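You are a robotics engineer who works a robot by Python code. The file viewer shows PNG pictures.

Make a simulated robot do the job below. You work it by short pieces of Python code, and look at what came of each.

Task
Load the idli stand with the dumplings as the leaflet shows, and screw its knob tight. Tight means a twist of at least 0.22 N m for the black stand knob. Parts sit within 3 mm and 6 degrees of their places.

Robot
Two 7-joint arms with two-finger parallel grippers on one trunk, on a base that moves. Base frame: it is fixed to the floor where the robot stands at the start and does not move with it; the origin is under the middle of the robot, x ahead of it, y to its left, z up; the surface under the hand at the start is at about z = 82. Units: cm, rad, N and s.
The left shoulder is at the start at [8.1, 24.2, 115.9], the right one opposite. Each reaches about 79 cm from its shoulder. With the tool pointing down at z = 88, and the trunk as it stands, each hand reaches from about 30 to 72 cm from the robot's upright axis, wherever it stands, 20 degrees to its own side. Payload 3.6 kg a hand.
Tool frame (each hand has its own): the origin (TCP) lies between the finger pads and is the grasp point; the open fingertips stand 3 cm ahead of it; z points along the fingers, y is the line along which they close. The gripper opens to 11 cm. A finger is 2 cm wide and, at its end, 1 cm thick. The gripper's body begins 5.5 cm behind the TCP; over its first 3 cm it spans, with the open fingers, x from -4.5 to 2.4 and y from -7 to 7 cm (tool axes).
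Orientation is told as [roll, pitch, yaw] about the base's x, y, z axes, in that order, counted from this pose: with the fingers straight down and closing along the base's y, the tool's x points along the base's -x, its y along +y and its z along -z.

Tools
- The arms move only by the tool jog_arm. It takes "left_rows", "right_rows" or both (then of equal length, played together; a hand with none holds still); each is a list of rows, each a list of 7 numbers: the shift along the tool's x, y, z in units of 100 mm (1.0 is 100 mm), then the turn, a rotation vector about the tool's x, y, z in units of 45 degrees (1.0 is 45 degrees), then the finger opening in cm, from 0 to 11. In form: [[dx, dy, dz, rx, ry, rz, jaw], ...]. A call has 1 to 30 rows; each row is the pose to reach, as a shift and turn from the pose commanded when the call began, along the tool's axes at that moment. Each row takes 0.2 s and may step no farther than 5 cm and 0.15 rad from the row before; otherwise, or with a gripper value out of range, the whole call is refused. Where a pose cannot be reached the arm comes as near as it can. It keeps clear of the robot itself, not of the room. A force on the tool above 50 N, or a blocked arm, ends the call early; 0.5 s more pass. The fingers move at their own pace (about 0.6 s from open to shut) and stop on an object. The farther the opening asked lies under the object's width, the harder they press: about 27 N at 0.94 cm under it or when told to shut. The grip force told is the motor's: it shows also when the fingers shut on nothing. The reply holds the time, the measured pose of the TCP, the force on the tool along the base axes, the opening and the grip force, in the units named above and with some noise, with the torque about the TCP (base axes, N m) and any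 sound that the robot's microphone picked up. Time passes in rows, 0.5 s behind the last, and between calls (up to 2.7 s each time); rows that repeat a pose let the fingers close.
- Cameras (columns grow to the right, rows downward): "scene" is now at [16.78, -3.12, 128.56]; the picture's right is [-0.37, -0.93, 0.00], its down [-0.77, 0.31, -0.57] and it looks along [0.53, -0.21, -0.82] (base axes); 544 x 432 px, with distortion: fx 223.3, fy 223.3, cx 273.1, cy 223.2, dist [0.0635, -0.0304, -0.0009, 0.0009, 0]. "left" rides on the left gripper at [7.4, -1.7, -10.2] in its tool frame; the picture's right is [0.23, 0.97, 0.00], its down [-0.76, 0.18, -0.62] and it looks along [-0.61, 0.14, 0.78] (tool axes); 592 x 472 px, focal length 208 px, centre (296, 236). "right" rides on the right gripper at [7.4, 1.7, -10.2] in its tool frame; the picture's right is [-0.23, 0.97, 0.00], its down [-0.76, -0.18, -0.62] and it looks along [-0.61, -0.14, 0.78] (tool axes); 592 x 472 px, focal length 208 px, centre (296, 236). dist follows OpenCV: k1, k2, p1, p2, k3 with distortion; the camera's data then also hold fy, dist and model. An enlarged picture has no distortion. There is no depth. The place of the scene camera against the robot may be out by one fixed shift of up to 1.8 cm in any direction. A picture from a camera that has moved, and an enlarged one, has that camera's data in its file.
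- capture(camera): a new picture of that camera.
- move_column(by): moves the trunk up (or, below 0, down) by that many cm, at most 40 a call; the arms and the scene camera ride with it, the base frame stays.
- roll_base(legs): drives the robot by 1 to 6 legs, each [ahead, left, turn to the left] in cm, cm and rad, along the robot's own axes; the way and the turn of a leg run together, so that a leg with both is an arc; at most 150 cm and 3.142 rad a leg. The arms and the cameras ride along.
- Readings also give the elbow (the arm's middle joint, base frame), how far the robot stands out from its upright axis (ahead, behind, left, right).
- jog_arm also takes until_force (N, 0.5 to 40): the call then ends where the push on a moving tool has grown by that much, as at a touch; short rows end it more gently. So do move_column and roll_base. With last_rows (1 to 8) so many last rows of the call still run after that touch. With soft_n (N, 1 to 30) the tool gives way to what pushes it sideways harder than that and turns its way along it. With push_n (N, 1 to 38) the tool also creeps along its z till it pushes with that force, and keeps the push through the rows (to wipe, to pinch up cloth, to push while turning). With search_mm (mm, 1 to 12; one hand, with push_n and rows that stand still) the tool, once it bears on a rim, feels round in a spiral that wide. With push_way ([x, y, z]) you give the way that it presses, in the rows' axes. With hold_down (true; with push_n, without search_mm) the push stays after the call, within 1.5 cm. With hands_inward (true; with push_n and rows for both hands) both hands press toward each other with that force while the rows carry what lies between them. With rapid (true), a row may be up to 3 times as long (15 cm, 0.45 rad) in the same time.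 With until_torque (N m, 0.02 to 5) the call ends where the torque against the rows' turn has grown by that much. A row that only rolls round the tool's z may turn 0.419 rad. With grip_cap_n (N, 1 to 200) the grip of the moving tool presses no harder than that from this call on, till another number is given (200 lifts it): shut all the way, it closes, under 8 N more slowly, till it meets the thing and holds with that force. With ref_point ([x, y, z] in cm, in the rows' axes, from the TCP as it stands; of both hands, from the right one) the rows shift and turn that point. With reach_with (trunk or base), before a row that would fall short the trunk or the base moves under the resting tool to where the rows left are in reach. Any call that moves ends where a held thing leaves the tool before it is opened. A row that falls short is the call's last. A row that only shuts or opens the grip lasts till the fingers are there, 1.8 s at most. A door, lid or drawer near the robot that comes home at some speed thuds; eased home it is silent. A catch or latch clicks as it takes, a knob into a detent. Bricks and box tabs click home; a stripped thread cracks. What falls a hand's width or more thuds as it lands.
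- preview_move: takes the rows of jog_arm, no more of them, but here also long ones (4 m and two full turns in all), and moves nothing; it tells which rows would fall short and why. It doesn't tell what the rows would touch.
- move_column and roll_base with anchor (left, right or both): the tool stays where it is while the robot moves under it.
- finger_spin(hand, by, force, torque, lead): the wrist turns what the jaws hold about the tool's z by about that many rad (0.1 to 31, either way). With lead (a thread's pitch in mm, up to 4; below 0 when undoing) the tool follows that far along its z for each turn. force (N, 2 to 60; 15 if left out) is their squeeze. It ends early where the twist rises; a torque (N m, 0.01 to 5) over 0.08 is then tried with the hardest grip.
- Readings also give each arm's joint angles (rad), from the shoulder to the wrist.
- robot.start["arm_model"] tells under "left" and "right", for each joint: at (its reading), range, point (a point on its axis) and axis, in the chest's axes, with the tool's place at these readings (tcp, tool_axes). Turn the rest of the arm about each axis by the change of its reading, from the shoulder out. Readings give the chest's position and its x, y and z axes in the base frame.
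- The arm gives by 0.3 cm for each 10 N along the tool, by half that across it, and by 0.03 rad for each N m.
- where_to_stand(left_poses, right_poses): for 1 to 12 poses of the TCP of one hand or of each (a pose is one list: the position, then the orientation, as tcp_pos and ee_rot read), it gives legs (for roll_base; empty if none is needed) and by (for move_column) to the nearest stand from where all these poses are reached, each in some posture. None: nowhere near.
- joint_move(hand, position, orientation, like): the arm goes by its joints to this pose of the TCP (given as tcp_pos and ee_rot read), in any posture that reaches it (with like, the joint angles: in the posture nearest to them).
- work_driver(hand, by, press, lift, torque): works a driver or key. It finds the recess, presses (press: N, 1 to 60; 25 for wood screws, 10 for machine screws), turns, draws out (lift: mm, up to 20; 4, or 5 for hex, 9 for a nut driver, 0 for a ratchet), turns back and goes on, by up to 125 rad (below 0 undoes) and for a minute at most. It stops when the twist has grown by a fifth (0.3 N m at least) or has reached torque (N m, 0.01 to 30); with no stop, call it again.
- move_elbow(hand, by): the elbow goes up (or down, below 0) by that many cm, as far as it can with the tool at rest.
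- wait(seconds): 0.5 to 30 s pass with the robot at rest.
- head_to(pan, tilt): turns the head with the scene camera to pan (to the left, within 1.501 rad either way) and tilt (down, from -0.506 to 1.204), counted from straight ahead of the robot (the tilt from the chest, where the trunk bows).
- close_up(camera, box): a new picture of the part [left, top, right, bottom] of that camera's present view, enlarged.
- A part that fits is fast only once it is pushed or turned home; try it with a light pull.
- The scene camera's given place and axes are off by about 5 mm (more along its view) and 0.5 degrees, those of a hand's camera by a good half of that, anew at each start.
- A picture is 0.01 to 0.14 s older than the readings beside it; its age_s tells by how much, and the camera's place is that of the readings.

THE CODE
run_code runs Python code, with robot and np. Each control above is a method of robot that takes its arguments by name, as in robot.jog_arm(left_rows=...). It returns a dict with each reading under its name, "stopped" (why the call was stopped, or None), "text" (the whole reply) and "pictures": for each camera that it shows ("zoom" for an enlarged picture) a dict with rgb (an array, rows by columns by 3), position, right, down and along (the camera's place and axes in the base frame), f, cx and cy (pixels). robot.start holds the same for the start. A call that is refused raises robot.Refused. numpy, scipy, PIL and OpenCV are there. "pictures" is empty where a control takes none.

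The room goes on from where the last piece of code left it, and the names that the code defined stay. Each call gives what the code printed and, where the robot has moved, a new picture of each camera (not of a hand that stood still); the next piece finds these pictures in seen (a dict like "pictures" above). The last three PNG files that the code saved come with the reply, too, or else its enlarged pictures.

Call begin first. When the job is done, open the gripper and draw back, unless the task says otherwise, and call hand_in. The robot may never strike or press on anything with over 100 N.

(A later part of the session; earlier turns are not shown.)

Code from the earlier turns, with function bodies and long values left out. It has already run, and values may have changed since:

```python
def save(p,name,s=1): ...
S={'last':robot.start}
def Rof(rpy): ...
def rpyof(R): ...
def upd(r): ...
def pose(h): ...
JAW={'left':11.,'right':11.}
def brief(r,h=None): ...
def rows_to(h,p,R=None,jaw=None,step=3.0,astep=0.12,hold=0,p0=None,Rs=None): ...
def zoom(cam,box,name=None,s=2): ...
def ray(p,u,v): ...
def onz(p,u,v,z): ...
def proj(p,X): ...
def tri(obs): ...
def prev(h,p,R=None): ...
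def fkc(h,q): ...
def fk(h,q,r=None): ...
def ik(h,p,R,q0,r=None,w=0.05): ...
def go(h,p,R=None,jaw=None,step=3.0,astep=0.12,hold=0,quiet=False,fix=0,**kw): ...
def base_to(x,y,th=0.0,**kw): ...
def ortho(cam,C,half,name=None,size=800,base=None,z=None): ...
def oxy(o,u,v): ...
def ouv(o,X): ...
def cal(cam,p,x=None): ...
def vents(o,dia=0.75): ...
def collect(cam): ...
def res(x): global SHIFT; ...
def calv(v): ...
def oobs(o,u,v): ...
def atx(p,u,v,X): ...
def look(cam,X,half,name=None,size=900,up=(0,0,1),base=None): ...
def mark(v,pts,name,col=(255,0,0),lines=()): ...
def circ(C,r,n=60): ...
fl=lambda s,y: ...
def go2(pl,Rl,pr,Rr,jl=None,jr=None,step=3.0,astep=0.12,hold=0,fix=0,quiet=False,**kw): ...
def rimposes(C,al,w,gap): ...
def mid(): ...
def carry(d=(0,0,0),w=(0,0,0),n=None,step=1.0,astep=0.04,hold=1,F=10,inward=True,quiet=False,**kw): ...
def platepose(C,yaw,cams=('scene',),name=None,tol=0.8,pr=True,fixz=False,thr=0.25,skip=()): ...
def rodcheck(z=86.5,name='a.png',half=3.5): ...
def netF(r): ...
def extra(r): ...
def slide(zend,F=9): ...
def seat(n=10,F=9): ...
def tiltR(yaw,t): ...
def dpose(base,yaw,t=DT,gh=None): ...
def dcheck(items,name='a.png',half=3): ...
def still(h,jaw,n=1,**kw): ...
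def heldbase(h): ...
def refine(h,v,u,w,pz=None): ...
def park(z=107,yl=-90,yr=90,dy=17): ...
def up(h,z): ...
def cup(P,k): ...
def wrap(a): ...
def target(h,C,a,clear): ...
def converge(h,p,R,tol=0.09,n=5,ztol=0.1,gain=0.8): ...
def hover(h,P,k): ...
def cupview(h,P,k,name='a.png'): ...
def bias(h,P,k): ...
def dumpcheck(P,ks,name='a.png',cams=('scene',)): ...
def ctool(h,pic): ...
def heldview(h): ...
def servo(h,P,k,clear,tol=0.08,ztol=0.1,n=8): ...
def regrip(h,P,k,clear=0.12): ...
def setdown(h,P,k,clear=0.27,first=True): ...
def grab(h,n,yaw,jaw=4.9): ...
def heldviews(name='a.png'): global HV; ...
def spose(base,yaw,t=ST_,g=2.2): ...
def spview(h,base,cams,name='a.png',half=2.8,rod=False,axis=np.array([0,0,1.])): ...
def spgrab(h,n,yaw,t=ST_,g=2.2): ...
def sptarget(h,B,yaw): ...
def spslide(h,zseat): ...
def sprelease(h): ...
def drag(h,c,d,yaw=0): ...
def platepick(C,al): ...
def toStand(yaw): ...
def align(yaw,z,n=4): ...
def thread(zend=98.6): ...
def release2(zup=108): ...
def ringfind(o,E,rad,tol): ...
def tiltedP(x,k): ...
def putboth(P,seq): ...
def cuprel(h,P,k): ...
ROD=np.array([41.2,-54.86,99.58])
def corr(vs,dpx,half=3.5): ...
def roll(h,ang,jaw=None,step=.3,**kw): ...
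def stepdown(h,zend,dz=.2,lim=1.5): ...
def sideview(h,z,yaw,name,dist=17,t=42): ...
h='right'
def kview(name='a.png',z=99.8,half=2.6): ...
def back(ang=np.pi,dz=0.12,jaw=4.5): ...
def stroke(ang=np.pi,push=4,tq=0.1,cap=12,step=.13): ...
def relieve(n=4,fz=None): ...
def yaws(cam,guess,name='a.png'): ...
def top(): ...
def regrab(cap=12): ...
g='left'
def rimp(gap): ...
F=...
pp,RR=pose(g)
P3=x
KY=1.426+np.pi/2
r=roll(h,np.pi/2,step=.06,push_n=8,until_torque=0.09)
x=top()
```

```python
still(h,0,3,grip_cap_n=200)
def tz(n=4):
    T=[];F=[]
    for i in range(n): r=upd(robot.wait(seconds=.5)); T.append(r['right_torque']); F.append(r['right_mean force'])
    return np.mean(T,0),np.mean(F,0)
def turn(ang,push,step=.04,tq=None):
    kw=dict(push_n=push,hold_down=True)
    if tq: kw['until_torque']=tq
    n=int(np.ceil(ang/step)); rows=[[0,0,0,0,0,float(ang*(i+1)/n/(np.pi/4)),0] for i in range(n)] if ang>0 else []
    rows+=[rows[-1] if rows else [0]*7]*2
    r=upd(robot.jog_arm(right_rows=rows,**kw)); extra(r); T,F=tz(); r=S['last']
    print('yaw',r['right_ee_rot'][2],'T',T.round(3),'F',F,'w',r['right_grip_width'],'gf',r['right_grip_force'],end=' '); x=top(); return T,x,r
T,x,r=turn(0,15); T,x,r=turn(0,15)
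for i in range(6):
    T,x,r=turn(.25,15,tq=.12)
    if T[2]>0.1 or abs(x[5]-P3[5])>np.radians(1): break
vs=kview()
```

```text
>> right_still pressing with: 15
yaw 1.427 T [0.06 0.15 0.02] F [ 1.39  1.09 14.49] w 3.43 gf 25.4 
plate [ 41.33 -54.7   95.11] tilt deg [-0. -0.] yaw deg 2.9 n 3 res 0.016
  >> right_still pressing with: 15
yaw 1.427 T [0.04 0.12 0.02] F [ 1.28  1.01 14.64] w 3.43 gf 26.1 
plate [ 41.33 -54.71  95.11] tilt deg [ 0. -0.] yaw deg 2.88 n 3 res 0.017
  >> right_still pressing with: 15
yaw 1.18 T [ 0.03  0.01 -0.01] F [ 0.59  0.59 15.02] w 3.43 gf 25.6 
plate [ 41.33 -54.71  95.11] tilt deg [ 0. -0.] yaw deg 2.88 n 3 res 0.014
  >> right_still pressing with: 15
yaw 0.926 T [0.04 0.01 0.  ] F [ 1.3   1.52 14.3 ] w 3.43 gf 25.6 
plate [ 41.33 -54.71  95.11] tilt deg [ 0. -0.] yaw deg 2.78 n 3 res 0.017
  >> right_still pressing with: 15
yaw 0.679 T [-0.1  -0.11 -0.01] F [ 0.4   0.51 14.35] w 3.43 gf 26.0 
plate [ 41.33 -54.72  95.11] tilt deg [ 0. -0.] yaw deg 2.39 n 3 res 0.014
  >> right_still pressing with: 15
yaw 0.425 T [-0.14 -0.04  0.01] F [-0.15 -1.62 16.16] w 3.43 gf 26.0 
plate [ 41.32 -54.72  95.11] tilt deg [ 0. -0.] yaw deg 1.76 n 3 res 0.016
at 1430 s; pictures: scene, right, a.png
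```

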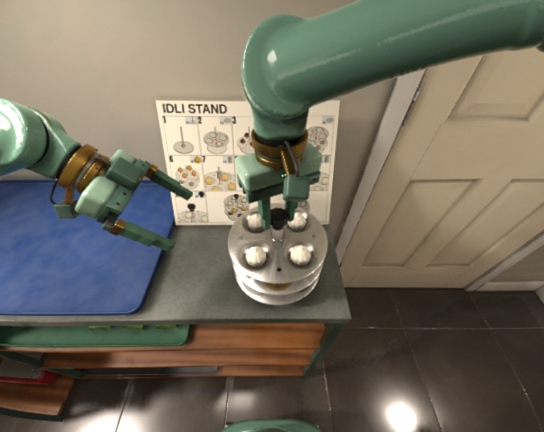

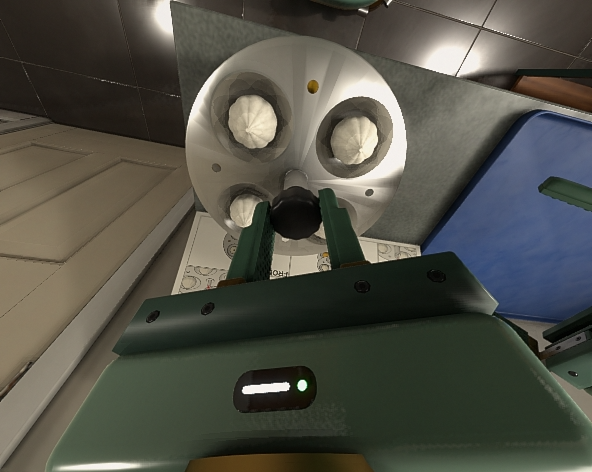

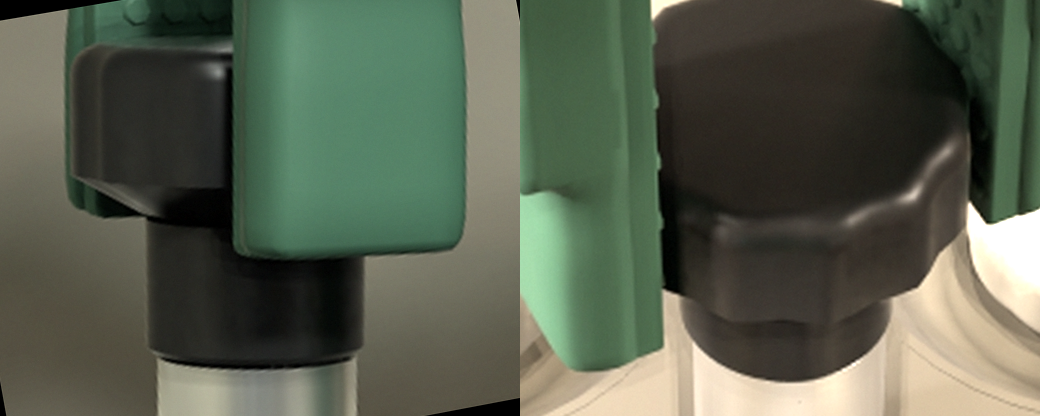

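```python
ROD[:2]=x[:2]; yaws('left',[1.5,46.5,1.8],'b.png')
P3=x.copy()
for i in range(3):
    T,x,r=turn(.12,15,tq=.12)
    if T[2]>0.1 or abs(x[5]-P3[5])>np.radians(1): break
yaws('left',[1.5,46.5,np.degrees(x[5])],'b.png')
```

```text
P1 yaw 1.4 r 7.02 0.28
P2 yaw 45.13 r 6.99 0.51
P2 yaw 46.09 r 6.89 0.42
P3 yaw 1.76 r 6.95 0.55
  >> right_still pressing with: 15
yaw 0.307 T [-0.08 -0.07 -0.03] F [ 0.34 -1.42 14.26] w 3.43 gf 26.1 
plate [ 41.32 -54.72  95.11] tilt deg [ 0. -0.] yaw deg 1.15 n 3 res 0.016
  >> right_still pressing with: 15
yaw 0.191 T [-0.07 -0.02  0.01] F [-0.03 -0.7  14.63] w 3.43 gf 25.8 
plate [ 41.32 -54.72  95.11] tilt deg [ 0. -0.] yaw deg 0.48 n 3 res 0.015
P1 yaw 1.29 r 7.03 0.29
P2 yaw 44.62 r 6.99 0.51
P2 yaw 45.39 r 6.91 0.39
P3 yaw 0.63 r 6.97 0.48
at 1438 s; pictures: scene, right, b.png
```

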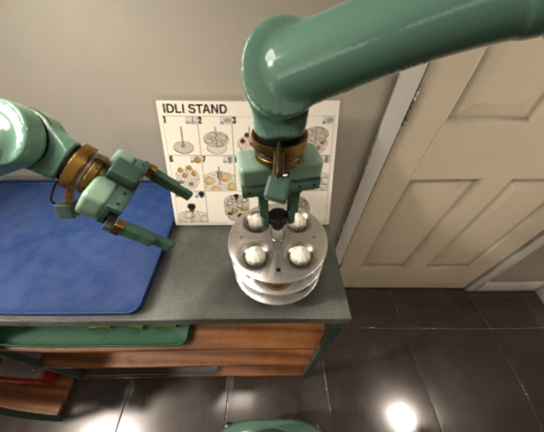

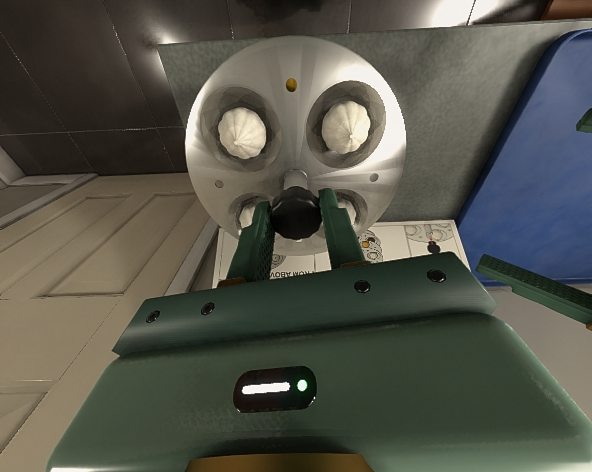

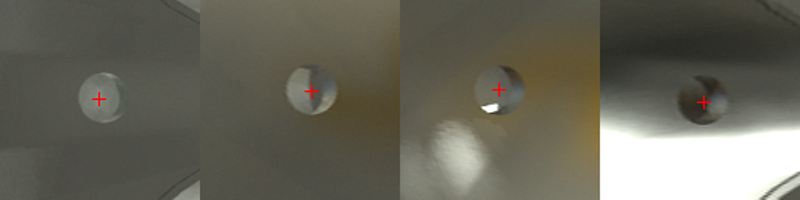

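```python
relieve(4,fz=1); x=top()
back(np.radians(120),dz=.15,jaw=4.6); x=top(); P3=x.copy(); ROD[:2]=x[:2]; brief(S['last'],h)
w0=5.5; R=tiltR(-np.pi/2,np.radians(28))
def rimp(gap): return np.array([ROD[0],ROD[1]+9.5+gap,95.1])-R@np.array([-1,w0/2+.15,2.0])
go(g,rimp(5)+[0,0,2],R,jaw=w0,quiet=True); go(g,rimp(2),R,step=1,until_force=4,quiet=True); go(g,rimp(.4),R,step=.4,hold=2,until_force=3,quiet=True); converge(g,rimp(.4),R,tol=.12,ztol=.2,n=3)
for i in range(12):
    pp,RR=pose(g); r=go(g,pp+[0,-.06,0],RR,hold=5,quiet=True); F=r['left_mean force']; print(pose(g)[0]-rimp(0),F)
    if F[1]>2.0: break
x=top(); yaws('left',[1.5,45.5,np.degrees(x[5])],'b.png')
```

```text
F [ 0.09 -0.48 14.6 ]
F [0.77 2.09 9.46]
F [0.24 0.31 5.  ]
F [0.73 2.08 2.94]

plate [ 41.32 -54.74  95.11] tilt deg [ 0. -0.] yaw deg 0.49 n 3 res 0.014

plate [ 41.31 -54.72  95.11] tilt deg [ 0. -0.] yaw deg 0.43 n 3 res 0.019
right t 1445.7 pos [41.34, -54.51, 102.74] rot [0.008, -0.001, 2.287] F [-0.3, -0.2, -0.7] T [-0.01, 0.01, -0.03] w 4.67 gf 0.0 stop None
left err [-0.1   0.01 -0.07] iters 0
[0.11 0.31 0.01] [0.19, 0.37, 0.21]
[ 0.06  0.18 -0.04] [-0.13, 0.03, 0.19]
[0.01 0.19 0.01] [0.07, -0.07, -0.01]
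[-0.11  0.23  0.  ] [-0.06, 1.27, 0.08]
[-0.06  0.19 -0.05] [-0.36, 1.98, 0.12]
[ 0.16  0.14 -0.15] [-0.38, 2.76, -0.22]

plate [ 41.33 -54.74  95.11] tilt deg [ 0. -0.] yaw deg 0.07 n 3 res 0.022
P1 yaw 0.12 r 7.19 0.32
P2 yaw 42.98 r 7.05 0.97
P3 yaw -0.68 r 7.15 0.45
at 1458 s; pictures: scene, right, left, b.png
```

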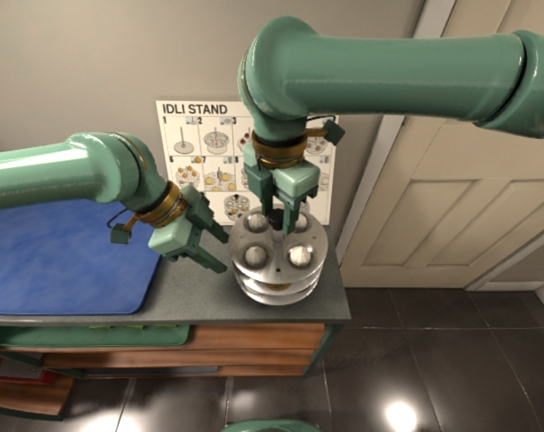

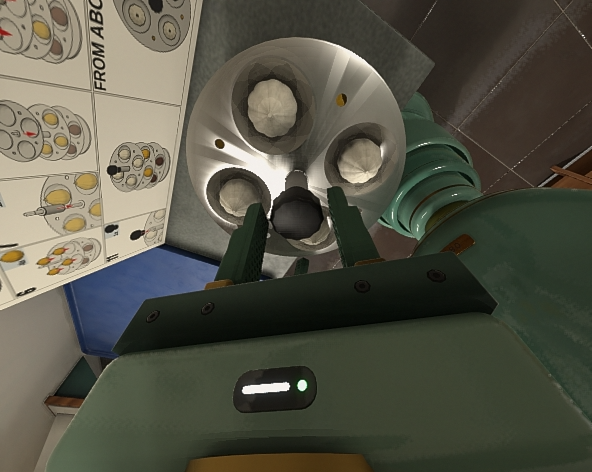

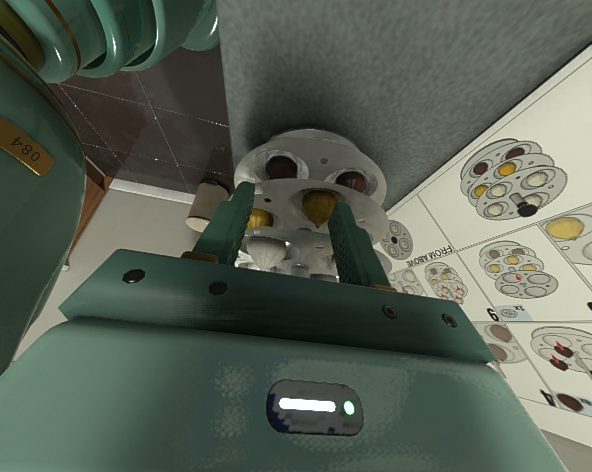

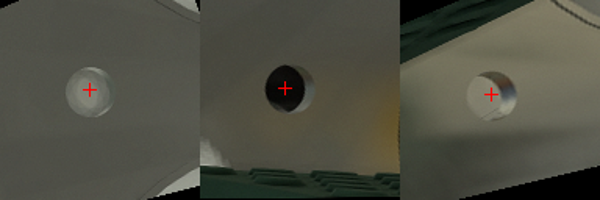

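```python
r=still(g,JAW[g]-.6,5); print(r['left_mean force'],r['left_grip_width']); x=top(); yaws('left',[.5,44,np.degrees(x[5])-.7],'b.png'); P3=x.copy()
pp,RR=pose(h); converge(h,np.array([ROD[0]+.03,ROD[1]+.15,102.9]),Rof([0,0,rpyof(RR)[2]]),tol=.07,ztol=.2,n=4)
still(h,0,1,grip_cap_n=12); still(h,0,3); relieve(3); still(h,0,3,grip_cap_n=200)
T,x,r=turn(0,15); T,x,r=turn(0,15); print(r['left_mean force'])
for i in range(4):
    T,x,r=turn(.15,15,tq=.12); print(r['left_mean force'])
    if T[2]>0.1 or abs(x[5]-P3[5])>np.radians(.8): break
yaws('left',[.5,44,np.degrees(x[5])-.7],'b.png')
```

```text
[0.28, 2.35, -0.98] 4.86

plate [ 41.3  -54.77  95.11] tilt deg [-0.  0.] yaw deg 1.36 n 3 res 0.01
P1 yaw 0.7 r 7.1 0.33
P2 yaw 44.15 r 7.02 0.98
P3 yaw 0.67 r 6.95 0.41
right err [ 0.01 -0.03  0.1 ] iters 3
F [ 0.94 -1.29 -0.15]
F [1.3  1.76 0.05]
F [ 2.99  0.19 -0.09]
  >> right_still pressing with: 15
yaw 2.28 T [-0.12  0.03  0.04] F [ 1.54 -2.22 15.64] w 3.42 gf 25.6 
plate [ 41.32 -54.83  95.11] tilt deg [ 0. -0.] yaw deg 1.45 n 3 res 0.016
  >> right_still pressing with: 15
yaw 2.28 T [-0.12  0.04  0.01] F [ 1.57 -2.28 15.02] w 3.42 gf 25.7 
plate [ 41.31 -54.83  95.11] tilt deg [ 0. -0.] yaw deg 1.42 n 3 res 0.02
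[-0.18, 2.36, -1.95]
  >> right_still pressing with: 15
yaw 2.137 T [-0.13  0.05  0.04] F [ 1.87 -2.26 15.18] w 3.41 gf 25.8 
plate [ 41.3  -54.83  95.11] tilt deg [ 0. -0.] yaw deg 1.42 n 3 res 0.02
[-0.13, 2.39, -2.06]
  >> right_still pressing with: 15
yaw 1.983 T [-0.04 -0.12  0.06] F [ 0.92 -2.58 14.45] w 3.41 gf 25.8 
plate [ 41.31 -54.82  95.11] tilt deg [ 0. -0.] yaw deg 1.4 n 3 res 0.018
[0.0, 2.74, -1.84]
  >> right_still pressing with: 15
yaw 1.835 T [-0.04 -0.16  0.06] F [ 0.76 -2.57 14.33] w 3.41 gf 25.6 
plate [ 41.3  -54.83  95.11] tilt deg [ 0. -0.] yaw deg 1.42 n 3 res 0.016
[-0.06, 2.27, -1.84]
  >> right_still pressing with: 15
yaw 1.688 T [-0.04 -0.15  0.07] F [ 0.59 -2.42 14.7 ] w 3.41 gf 25.6 
plate [ 41.3  -54.83  95.11] tilt deg [ 0. -0.] yaw deg 1.42 n 3 res 0.016
[0.18, 2.15, -2.3]
P1 yaw 1.02 r 6.94 0.31
P2 yaw 45.45 r 6.92 0.96
P3 yaw 1.38 r 6.79 0.43
at 1490 s; pictures: scene, right, left, b.png
```

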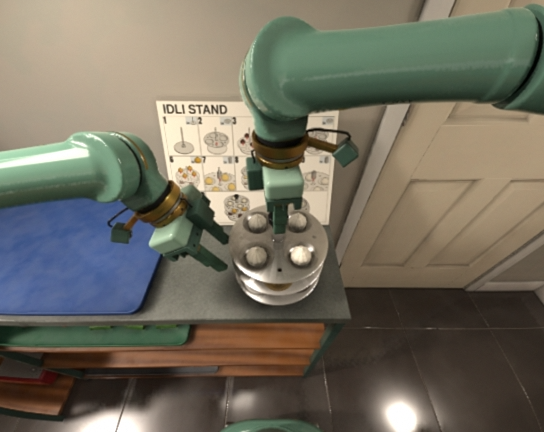

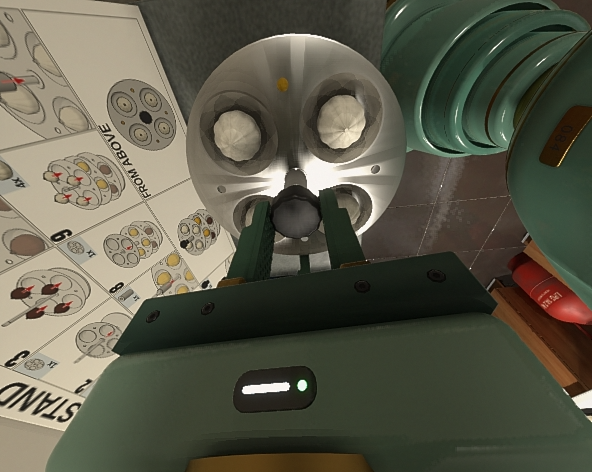

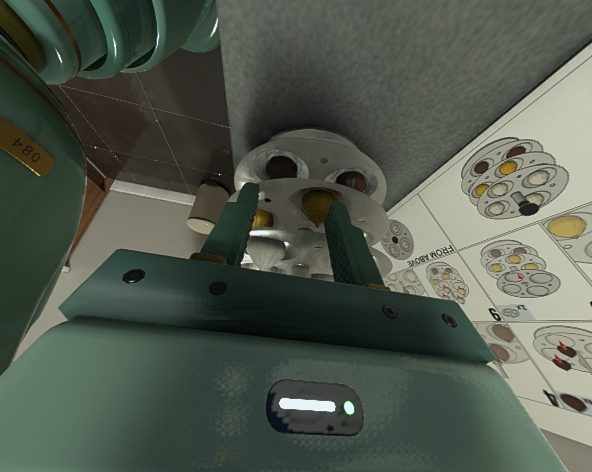

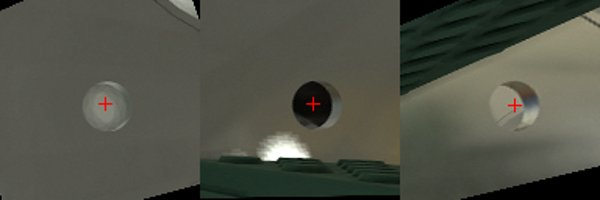

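```python
for i in range(9):
    T,x,r=turn(.15,18,tq=.2); print(r['left_mean force'])
    if T[2]>0.2 or abs(x[5]-P3[5])>np.radians(1.0) or r['right_ee_rot'][2]<.3: break
yaws('left',[1,45.5,np.degrees(x[5])],'b.png')
```

```text
>> right_still pressing with: 18
yaw 1.534 T [-0.07 -0.12  0.07] F [ 0.26 -2.37 17.02] w 3.41 gf 25.6 
plate [ 41.3  -54.82  95.11] tilt deg [ 0. -0.] yaw deg 1.51 n 3 res 0.019
[-0.09, 2.38, -2.15]
  >> right_still pressing with: 18
yaw 1.386 T [-0.1  -0.08  0.08] F [ 0.48 -2.54 19.09] w 3.41 gf 25.3 
plate [ 41.29 -54.82  95.11] tilt deg [ 0. -0.] yaw deg 1.51 n 3 res 0.021
[0.28, 2.65, -1.96]
  >> right_still pressing with: 18
yaw 1.234 T [-0.08  0.02  0.08] F [ 1.39 -3.18 19.06] w 3.41 gf 25.4 
plate [ 41.3  -54.83  95.11] tilt deg [ 0. -0.] yaw deg 1.3 n 3 res 0.02
[0.06, 2.73, -1.92]
  >> right_still pressing with: 18
yaw 1.083 T [-0.09 -0.11  0.08] F [ 2.94 -2.44 17.06] w 3.41 gf 25.4 
plate [ 41.26 -54.83  95.11] tilt deg [-0.  0.] yaw deg 1.19 n 3 res 0.014
[0.37, 2.38, -1.7]
  >> right_still pressing with: 18
yaw 0.936 T [-0.09 -0.11  0.09] F [ 2.9  -2.06 17.16] w 3.41 gf 26.1 
plate [ 41.26 -54.82  95.11] tilt deg [ 0. -0.] yaw deg 0.93 n 3 res 0.015
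[-0.05, 2.86, -1.27]
  >> right_still pressing with: 18
yaw 0.784 T [-0.12 -0.09  0.09] F [ 0.81 -2.25 17.39] w 3.41 gf 26.3 
plate [ 41.26 -54.82  95.11] tilt deg [ 0. -0.] yaw deg 0.83 n 3 res 0.016
[0.87, 3.01, -1.79]
  >> right_still pressing with: 18
yaw 0.638 T [-0.1  -0.07  0.1 ] F [ 2.91 -2.3  17.48] w 3.41 gf 25.7 
plate [ 41.26 -54.85  95.11] tilt deg [ 0. -0.] yaw deg 0.46 n 3 res 0.013
[0.85, 2.91, -1.26]
  >> right_still pressing with: 18
yaw 0.485 T [-0.09 -0.07  0.1 ] F [ 3.21 -2.42 17.16] w 3.41 gf 25.6 
plate [ 41.24 -54.82  95.11] tilt deg [ 0. -0.] yaw deg 0.29 n 3 res 0.013
[-0.09, 2.76, -1.24]
P1 yaw 1.27 r 6.92 0.33
P2 yaw 44.96 r 6.97 1.0
P3 yaw 0.51 r 6.81 0.37
at 1521 s; pictures: scene, right, b.png
```

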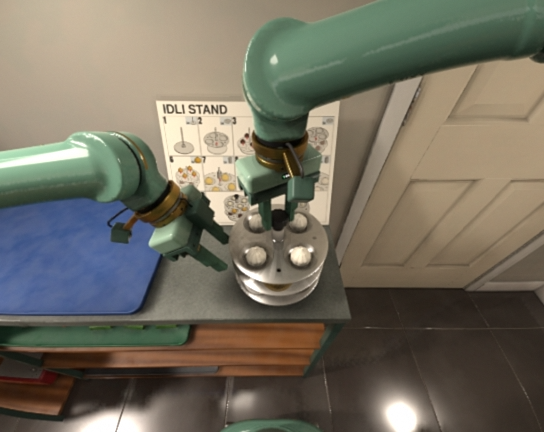

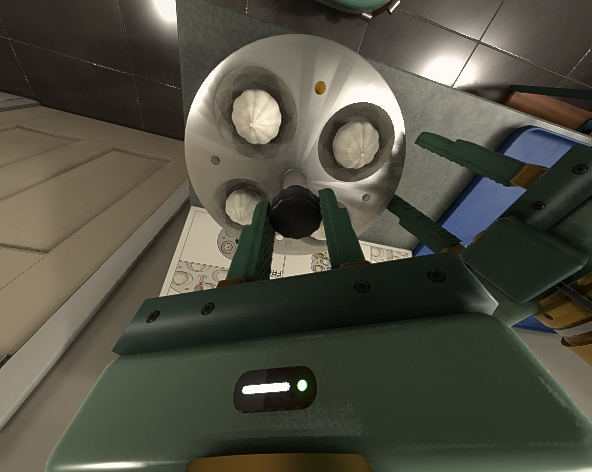

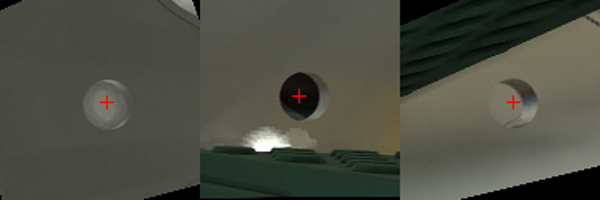

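```python
for i in range(8):
    F=np.array(S['last']['left_mean force'])
    if F[1]>4.6: break
    pp,RR=pose(g); r=go(g,pp+[0,-.04,-.02 if F[2]<-1 else 0],RR,hold=5,quiet=True); print(r['left_mean force'],r['right_wrist_force'])
x=top()
r=still(g,JAW[g]-.5,5); print(r['left_mean force'],r['left_grip_width']); x=top(); yaws('left',[1,45.5,np.degrees(x[5])],'b.png'); print(tz())
```

```text
>> right_still pressing with: 18
[0.08, 2.7, -1.22] [3.3, -2.6, 17.6]
  >> right_still pressing with: 18
[-0.06, 3.07, -1.17] [3.8, -2.1, 16.8]
  >> right_still pressing with: 18
[0.14, 3.66, -0.62] [4.9, -2.8, 17.9]
  >> right_still pressing with: 18
[-0.15, 3.81, -0.76] [2.7, -2.3, 16.4]
  >> right_still pressing with: 18
[-0.52, 6.01, -0.66] [3.8, -3.7, 17.2]

plate [ 41.23 -54.83  95.11] tilt deg [ 0. -0.] yaw deg 0.16 n 3 res 0.01
  >> right_still pressing with: 18
[0.33, 3.73, -0.73] 4.38

plate [ 41.23 -54.83  95.11] tilt deg [ 0. -0.] yaw deg 0.42 n 3 res 0.013
P1 yaw 1.21 r 7.0 0.34
P2 yaw 44.06 r 7.02 0.87
P3 yaw 0.98 r 7.02 0.4
(array([-0.11, -0.03,  0.03]), array([ 1.03, -3.04, 17.14]))
at 1531 s; pictures: scene, left, b.png
```

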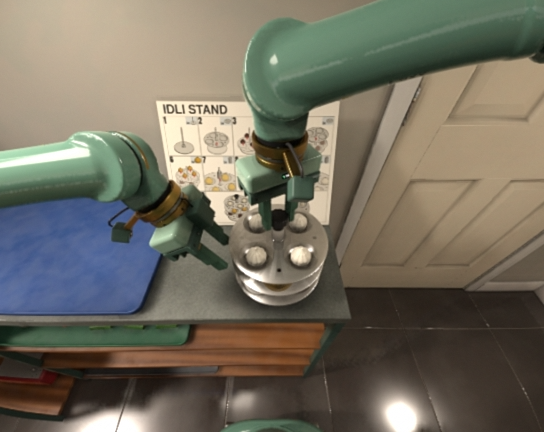

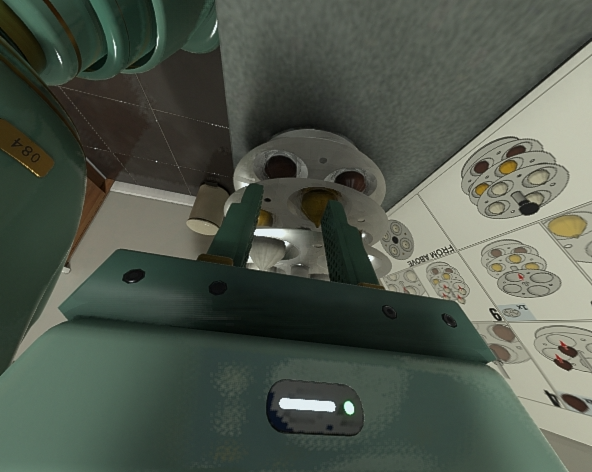

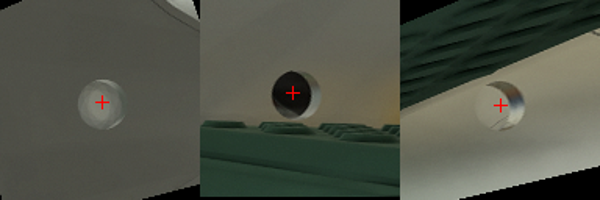

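```python
pp,RR=pose(g); go(g,pp+[0,.5,0],RR,step=.06,hold=1,quiet=True); go(g,pp+[0,4,1],RR,step=1,quiet=True)
relieve(5,fz=1); back(np.radians(150),dz=.15,jaw=4.7); brief(S['last'],h)
go(g,[42.5,-35,101],tiltR(np.radians(-90),np.radians(45)),jaw=11,quiet=True); upd(robot.wait(seconds=.6))
x=top(); P3=x.copy(); ROD[:2]=x[:2]; yaws('left',[1.3,45,.5],'b.png')
for sx in (-1,1):
    Rp=np.array([[sx,0,0],[0,0,sx],[0,-1,0]],float).T
    print(np.linalg.det(Rp)); prev(g,[ROD[0],ROD[1]+17,95.1],Rp)
    q,e=ik(g,np.array([ROD[0],ROD[1]+10.7,95.1]),Rp,np.array(S['last']['left_joint angles'])); print(q,e,fk(g,q)[2][3:])
```

```text
>> right_still pressing with: 18
  >> right_still pressing with: 18
F [ 1.03 -2.1  16.67]
F [ 1.32 -1.12 11.84]
F [ 1.26 -1.02  9.83]
F [1.78 1.65 5.1 ]
F [-1.51 -0.55  3.16]
right t 1545.0 pos [41.2, -54.61, 102.85] rot [0.0, -0.004, 3.1] F [0.3, 0.0, 0.0] T [0.0, 0.04, -0.02] w 4.72 gf 0.1 stop None

plate [ 41.23 -54.83  95.11] tilt deg [-0. -0.] yaw deg 0.49 n 3 res 0.015
P1 yaw 1.32 r 7.19 0.29
P2 yaw 46.38 r 7.14 0.56
P2 yaw 42.95 r 7.16 0.38
P3 yaw 0.67 r 7.39 0.38
1.0
every row is in reach
[ 0.76  0.83 -0.96  1.74  2.85 -0.98  0.16] 0.00029887097943236807 [[ 18.38  -7.75  98.94]
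 [ 26.71 -12.05  96.56]
 [ 41.22 -25.12  95.11]
 [ 41.22 -30.62  95.11]]
1.0
every row is in reach
[ 0.49  0.59 -0.48  1.74  2.5  -1.28 -2.59] 0.00046964682098996855 [[ 15.07 -13.05  92.27]
 [ 24.27 -15.96  91.64]
 [ 41.24 -25.12  95.09]
 [ 41.24 -30.62  95.09]]
at 1547 s; pictures: scene, right, left, b.png
```

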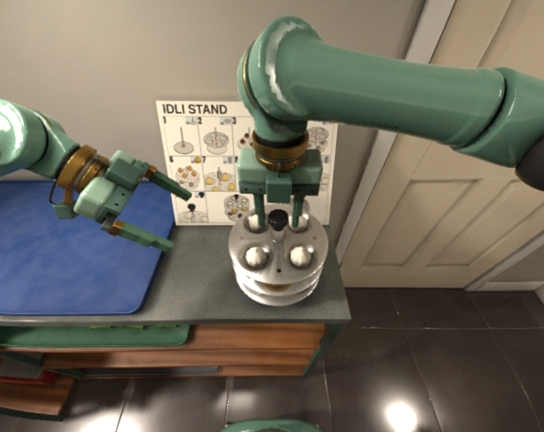

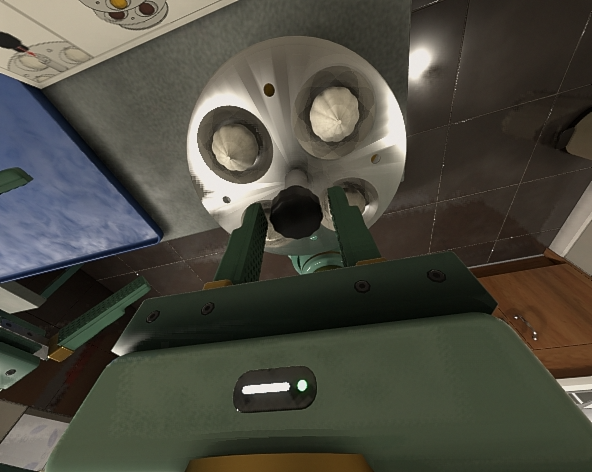

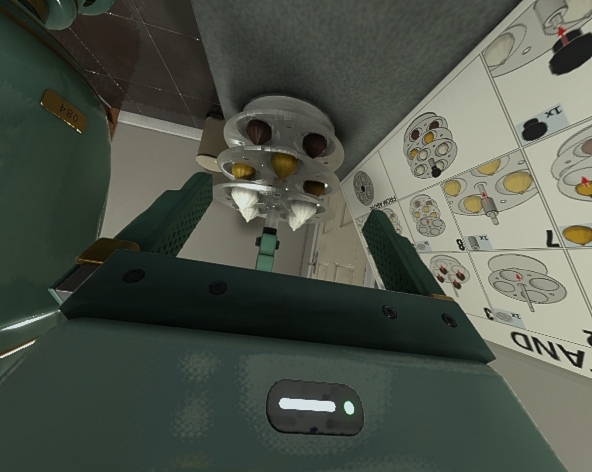

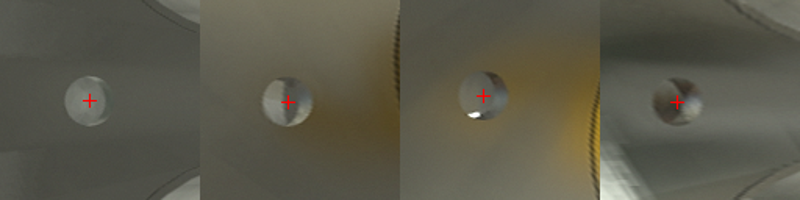

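```python
Rp=np.array([[-1,0,0],[0,0,-1],[0,-1,0]],float).T
go(g,[ROD[0],-32,102],pose(g)[1],jaw=2.0,quiet=True); go(g,[ROD[0],-33,100],Rp,quiet=True)
go(g,[ROD[0],ROD[1]+15,95.08],Rp,step=1,until_force=5,quiet=True); converge(g,np.array([ROD[0],ROD[1]+13.6,95.08]),Rp,tol=.15,ztol=.1)
print(S['last']['left_elbow'],S['last']['left_joint angles'])
look(g,[ROD[0],ROD[1]+9.5,95.1],4,'a.png',size=600)
```

```text
left err [-0.04  0.01  0.06] iters 4
[14.57, -10.7, 93.04] [0.478, 0.653, -0.457, 1.731, 2.587, -1.309, 0.524]
at 1560 s; pictures: scene, left, a.png
```

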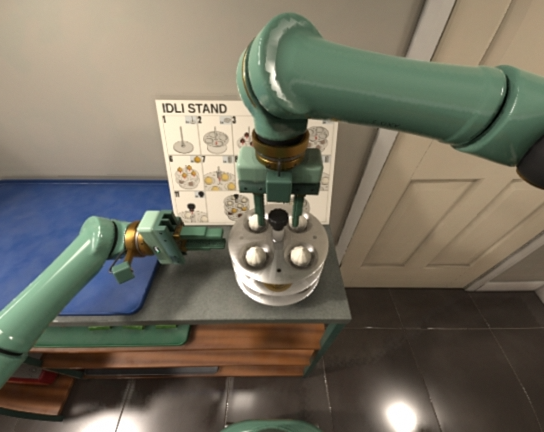

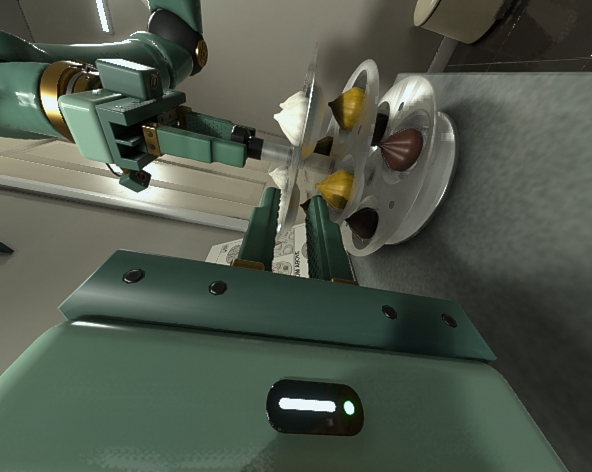

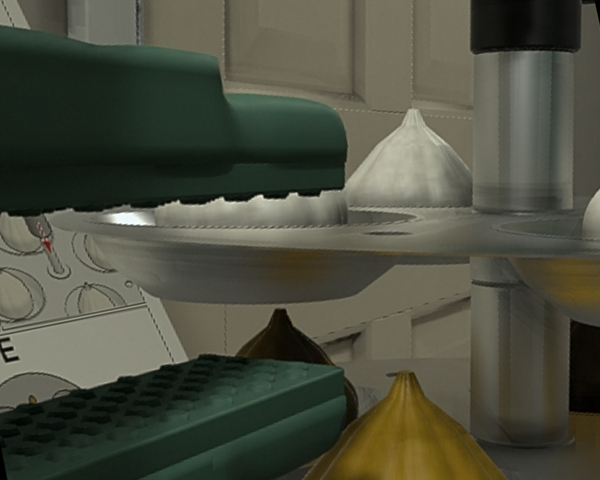

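```python
pp,RR=pose(h); converge(h,np.array([ROD[0]+.03,ROD[1]+.15,102.9]),Rof([0,0,rpyof(RR)[2]]),tol=.07,ztol=.2,n=4)
still(h,0,1,grip_cap_n=12); still(h,0,3); relieve(3); still(h,0,3,grip_cap_n=200)
T,x,r=turn(0,15); T,x,r=turn(0,15)
r=go(g,[ROD[0],ROD[1]+11.0,95.08],Rp,step=.4,hold=2,until_force=4)
for w in (1.0,.6,.28):
    r=still(g,w,4); print(w,r['left_mean force'],r['left_grip_width'])
    for i in range(3):
        Fz=r['left_mean force'][2]
        if abs(Fz)<.9: break
        pp,RR=pose(g); r=go(g,pp+[0,0,np.sign(Fz)*.06],RR,hold=4,quiet=True); print('  ',r['left_mean force'])
look(g,[ROD[0],ROD[1]+9,95.1],2.5,'a.png',size=600)
```

```text
right err [-0.01 -0.05 -0.07] iters 3
F [-1.28  2.68 -0.48]
F [ 0.9   0.23 -0.22]
  >> right_still pressing with: 15
yaw 3.097 T [-0.1  -0.01  0.02] F [ 1.41 -1.73 15.59] w 3.44 gf 25.9 
plate [ 41.22 -54.84  95.11] tilt deg [-0. -0.] yaw deg 0.5 n 3 res 0.016
  >> right_still pressing with: 15
yaw 3.097 T [-0.08 -0.04  0.03] F [ 1.37 -1.69 14.29] w 3.44 gf 25.8 
plate [ 41.21 -54.83  95.11] tilt deg [-0. -0.] yaw deg 0.5 n 3 res 0.016
  >> right_still pressing with: 15
left t 1574.5 pos [41.33, -43.72, 95.12] rot [-1.567, -0.005, 0.002] F [1.7, 0.4, 0.1] T [-0.01, -0.01, -0.02] w 2.01 gf 0.0 stop None
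  >> right_still pressing with: 15
1.0 [-0.06, -0.18, 0.06] 1.03
  >> right_still pressing with: 15
0.6 [0.03, 0.04, 0.06] 0.88
  >> right_still pressing with: 15
0.28 [-0.01, 0.02, 2.25] 0.29
  >> right_still pressing with: 15
   [0.07, -1.92, 1.76]
  >> right_still pressing with: 15
   [0.17, -2.45, 1.38]
  >> right_still pressing with: 15
   [-1.47, -2.18, 0.65]
at 1581 s; pictures: scene, right, left, a.png
```

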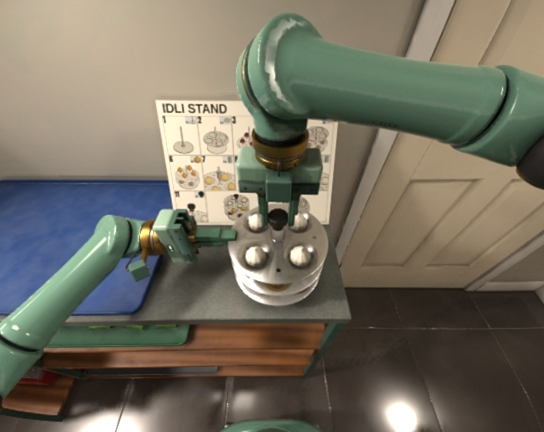

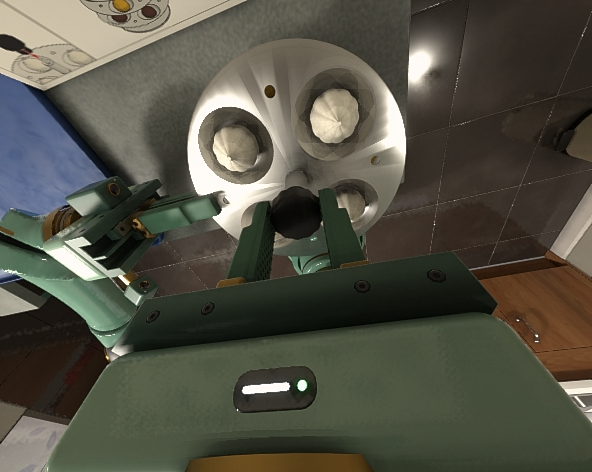

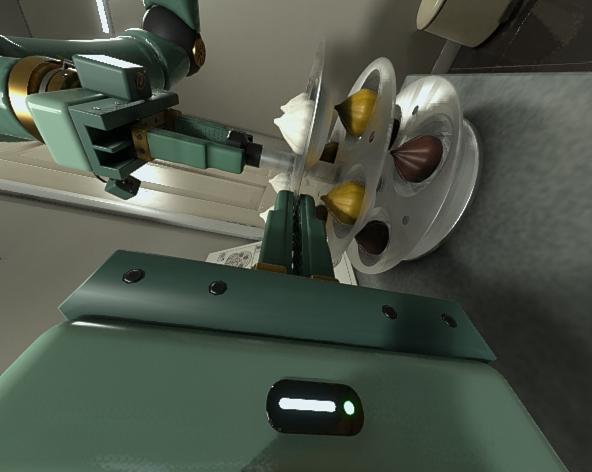

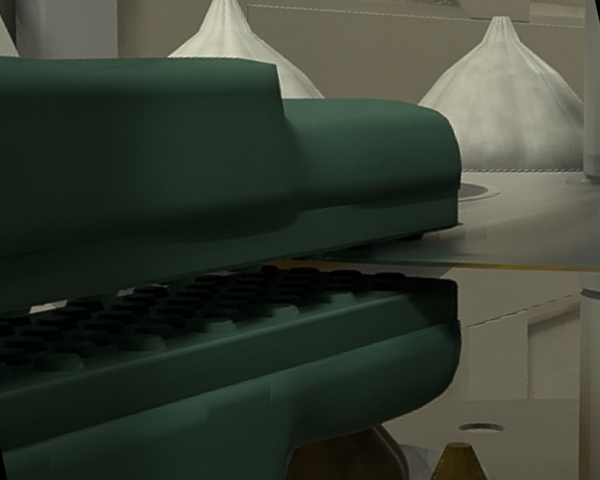

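```python
print(pose('left'), pose('right'), JAW)
print(S['last']['text'] if isinstance(S['last'],dict) and 'text' in S['last'] else S['last'])
```

```text
(array([ 41.36, -43.7 ,  95.14]), array([[-1.  , -0.  , -0.01],
       [ 0.01, -0.01, -1.  ],
       [ 0.  , -1.  ,  0.01]])) (array([ 41.27, -54.66, 102.84]), array([[ 1.  , -0.04,  0.  ],
       [-0.04, -1.  , -0.  ],
       [ 0.  ,  0.  , -1.  ]])) {'left': 0.28, 'right': 0}
time_s: 1581.3
left_tcp_pos: [41.36, -43.7, 95.14]
left_ee_rot: [-1.576, 0.002, -0.006]
left_wrist_force: [-1.2, -2.5, 0.7]
left_mean force: [-1.47, -2.18, 0.65]
left_torque: [0.02, 0.0, -0.04]
left_grip_width: 0.29
left_grip_force: 3.4
left_joint angles: [0.506, 0.604, -0.496, 1.73, 2.532, -1.271, 0.539]
left_elbow: [15.37, -12.52, 92.51]
right_tcp_pos: [41.27, -54.66, 102.84]
right_ee_rot: [0.0, 0.004, 3.097]
right_wrist_force: [1.1, -0.3, 14.1]
right_mean force: [1.69, -0.29, 13.62]
right_still pressing with: 15
right_torque: [-0.05, -0.04, -0.02]
right_grip_width: 3.44
right_grip_force: 25.5
right_joint angles: [1.772, 0.26, -1.452, 1.712, 2.33, -2.089, -0.929]
right_elbow: [35.13, -82.74, 118.13]
left joints allow a turn about the tool's z of: [4.363, -2.793]
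trunk travel left (down, up): [-28.2, 48.1]
robot x, y, heading: [-3.31, -53.02, 0.004]
stands out: [54.9, 29.7, 48.4, 35.1]
chest position: [2.02, -53.4, 116.98]
chest axes: [[0.9866, 0.0006, -0.1632], [-0.0006, 1.0, 0.0002], [0.1632, -0.0001, 0.9866]]
head pan, tilt: [0.0, 0.852]
at 1581 s; pictures: none, as the robot has not moved
```

```python
g='left';h='right'
r=still(g,0,3,grip_cap_n=8)
print(r['text'])
r=upd(robot.wait(seconds=1.0)); print(r['left_mean force'], r['right_mean force'], r['left_grip_width'], r['left_grip_force'], r['left_torque'], r['right_torque'])
print(top())
```

```text
>> right_still pressing with: 15
time_s: 1582.3
left_tcp_pos: [41.36, -43.69, 95.15]
left_ee_rot: [-1.576, 0.002, -0.006]
left_wrist_force: [0.6, -2.5, 0.3]
left_mean force: [-0.23, -1.68, 0.54]
left_torque: [0.0, 0.0, 0.01]
left_grip_width: 0.28
left_grip_force: 8.6
left_joint angles: [0.506, 0.604, -0.496, 1.731, 2.531, -1.271, 0.539]
left_elbow: [15.38, -12.26, 92.67]
right_tcp_pos: [41.27, -54.66, 102.84]
right_ee_rot: [0.0, 0.004, 3.097]
right_wrist_force: [1.0, -0.4, 14.9]
right_mean force: [1.18, -0.68, 14.19]
right_still pressing with: 15
right_torque: [-0.08, 0.02, 0.0]
right_grip_width: 3.44
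right_grip_force: 25.8
right_joint angles: [1.772, 0.26, -1.452, 1.712, 2.33, -2.089, -0.929]
right_elbow: [35.13, -82.74, 118.13]
left joints allow a turn about the tool's z of: [4.363, -2.793]
trunk travel left (down, up): [-28.2, 48.1]
robot x, y, heading: [-3.31, -53.02, 0.004]
stands out: [54.9, 29.7, 48.5, 35.1]
chest position: [2.03, -53.4, 116.98]
chest axes: [[0.9866, 0.0005, -0.1633], [-0.0005, 1.0, 0.0002], [0.1633, -0.0001, 0.9866]]
head pan, tilt: [0.0, 0.852]
[0.12, -2.47, 0.9] [0.95, -0.44, 14.25] 0.28 8.4 [0.01, -0.02, 0.02] [-0.08, -0.05, 0.06]

plate [ 41.18 -54.79  95.11] tilt deg [-0.  0.] yaw deg 0.48 n 3 res 0.022
[ 41.18 -54.79  95.11  -0.     0.     0.01]
at 1583 s; pictures: scene, 2409_zoom.png
```

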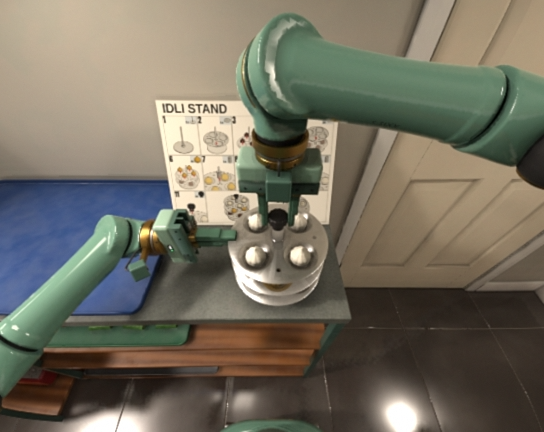

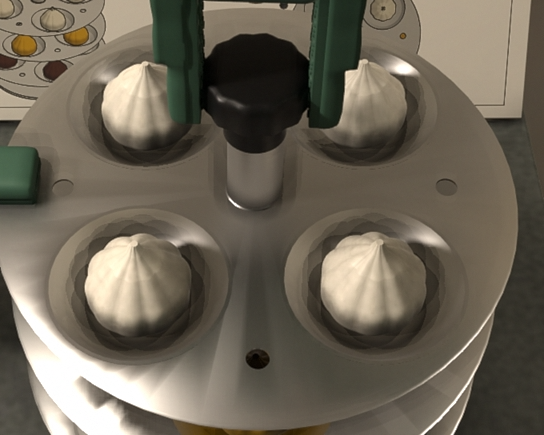

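```python
def lf():
    r=S['last']; return np.array(r['left_mean force']), r['left_torque']
for i in range(3):
    T,x,r=turn(.2,18,tq=.25); print(' yawP3 %.2f'%np.degrees(x[5]), 'xy',x[:2].round(2),'left',lf())
    if T[2]>.28: break
```

```text
>> right_still pressing with: 18
yaw 2.904 T [-0.09 -0.01  0.08] F [ 1.78 -1.56 18.93] w 3.44 gf 25.9 
plate [ 41.14 -54.76  95.11] tilt deg [-0.  0.] yaw deg 0.26 n 3 res 0.019
 yawP3 0.26 xy [ 41.14 -54.76] left (array([ 0.39, -1.34,  0.32]), [0.01, -0.01, 0.03])
  >> right_still pressing with: 18
yaw 2.7 T [-0.01 -0.02  0.09] F [ 1.84  1.24 16.72] w 3.44 gf 26.7 
plate [ 41.12 -54.76  95.11] tilt deg [-0.  0.] yaw deg 0.03 n 3 res 0.019
 yawP3 0.03 xy [ 41.12 -54.76] left (array([ 0.63, -0.72,  0.65]), [0.04, -0.02, 0.02])
  >> right_still pressing with: 18
yaw 2.506 T [-0.04 -0.04  0.11] F [ 1.51 -2.13 16.81] w 3.44 gf 25.5 
plate [ 41.1  -54.75  95.11] tilt deg [-0.  0.] yaw deg -0.07 n 3 res 0.02
 yawP3 -0.07 xy [ 41.1  -54.75] left (array([1.06, 0.66, 0.33]), [-0.02, -0.01, 0.05])
at 1597 s; pictures: scene, right, 2417_zoom.png, 2424_zoom.png, 2431_zoom.png
```

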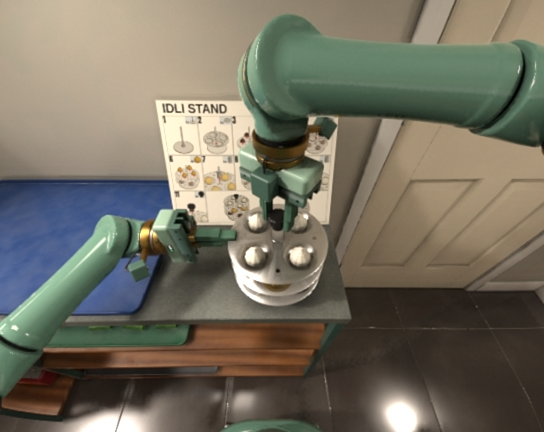

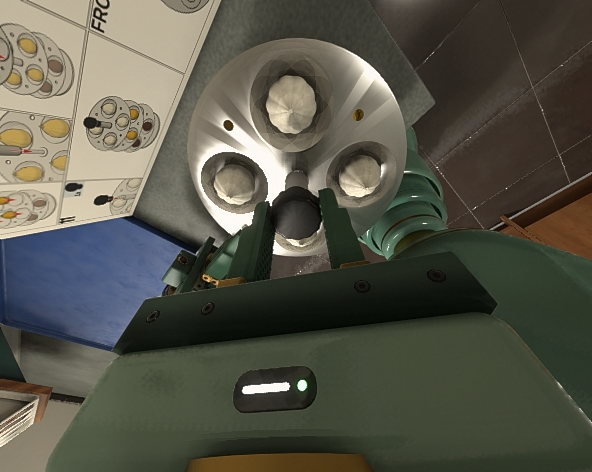

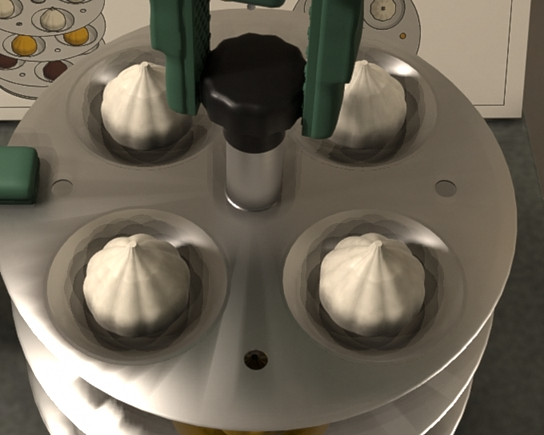

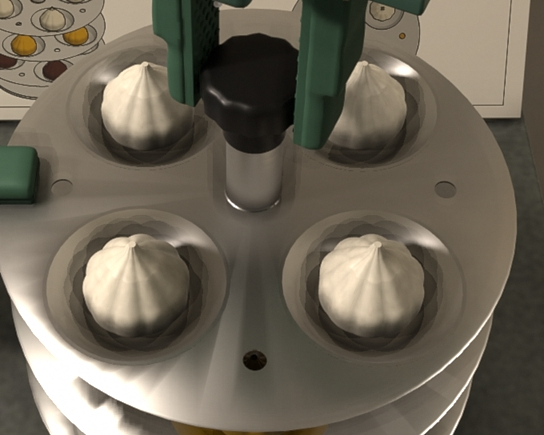

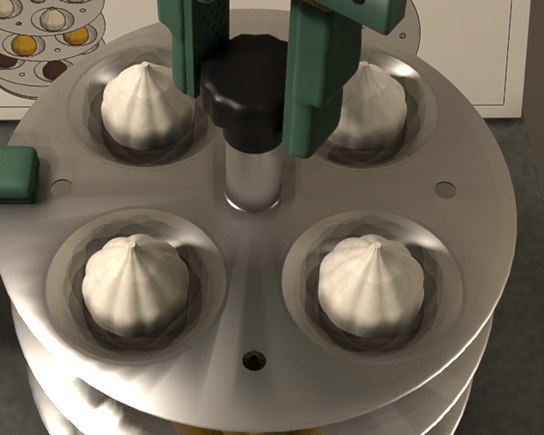

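```python
for i in range(4):
    T,x,r=turn(.25,18,tq=.25); print(' yawP3 %.2f'%np.degrees(x[5]), 'xy',x[:2].round(2),'left',lf(), r['right_tcp_pos'], r['left_tcp_pos'])
    if T[2]>.26 or abs(np.degrees(x[5]))>1.5: break
```

```text
>> right_still pressing with: 18
yaw 2.253 T [-0.02 -0.01  0.1 ] F [ 2.01  0.21 18.74] w 3.44 gf 25.8 
plate [ 41.09 -54.74  95.11] tilt deg [-0.  0.] yaw deg -0.15 n 3 res 0.019
 yawP3 -0.15 xy [ 41.09 -54.74] left (array([ 1.06, -0.58,  0.36]), [0.02, -0.03, 0.07]) [41.18, -54.59, 102.58] [41.24, -43.69, 95.15]
  >> right_still pressing with: 18
yaw 2.008 T [-0.01  0.06  0.2 ] F [-0.08 -0.31 18.39] w 3.44 gf 25.9 
plate [ 41.08 -54.74  95.11] tilt deg [-0.  0.] yaw deg -0.09 n 3 res 0.018
 yawP3 -0.09 xy [ 41.08 -54.74] left (array([0.61, 0.08, 0.1 ]), [0.07, -0.03, 0.07]) [41.2, -54.63, 102.62] [41.22, -43.68, 95.16]
  >> stopped in row 8 (right hand): the torque grew by the amount asked; the commanded pose is now the measured one
yaw 1.795 T [ 0.02  0.04 -0.05] F [-0.94 -0.48  0.07] w 3.44 gf 26.0 
plate [ 41.1  -54.74  95.11] tilt deg [-0.  0.] yaw deg -0.18 n 3 res 0.024
 yawP3 -0.18 xy [ 41.1  -54.74] left (array([-0.69,  0.18,  0.96]), [0.0, -0.01, -0.05]) [41.09, -54.62, 102.36] [41.26, -43.69, 95.15]
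  >> stopped in row 2 (right hand): the torque grew by the amount asked; the commanded pose is now the measured one
yaw 1.783 T [ 0.02 -0.12 -0.07] F [-0.63 -0.68  0.31] w 3.44 gf 25.9 
plate [ 41.13 -54.76  95.11] tilt deg [-0.  0.] yaw deg -0.01 n 3 res 0.02
 yawP3 -0.01 xy [ 41.13 -54.76] left (array([-0.73, -0.05,  0.96]), [0.01, -0.04, -0.05]) [41.11, -54.62, 102.33] [41.27, -43.7, 95.14]
at 1615 s; pictures: scene, right, 2446_zoom.png, 2453_zoom.png, 2460_zoom.png
```

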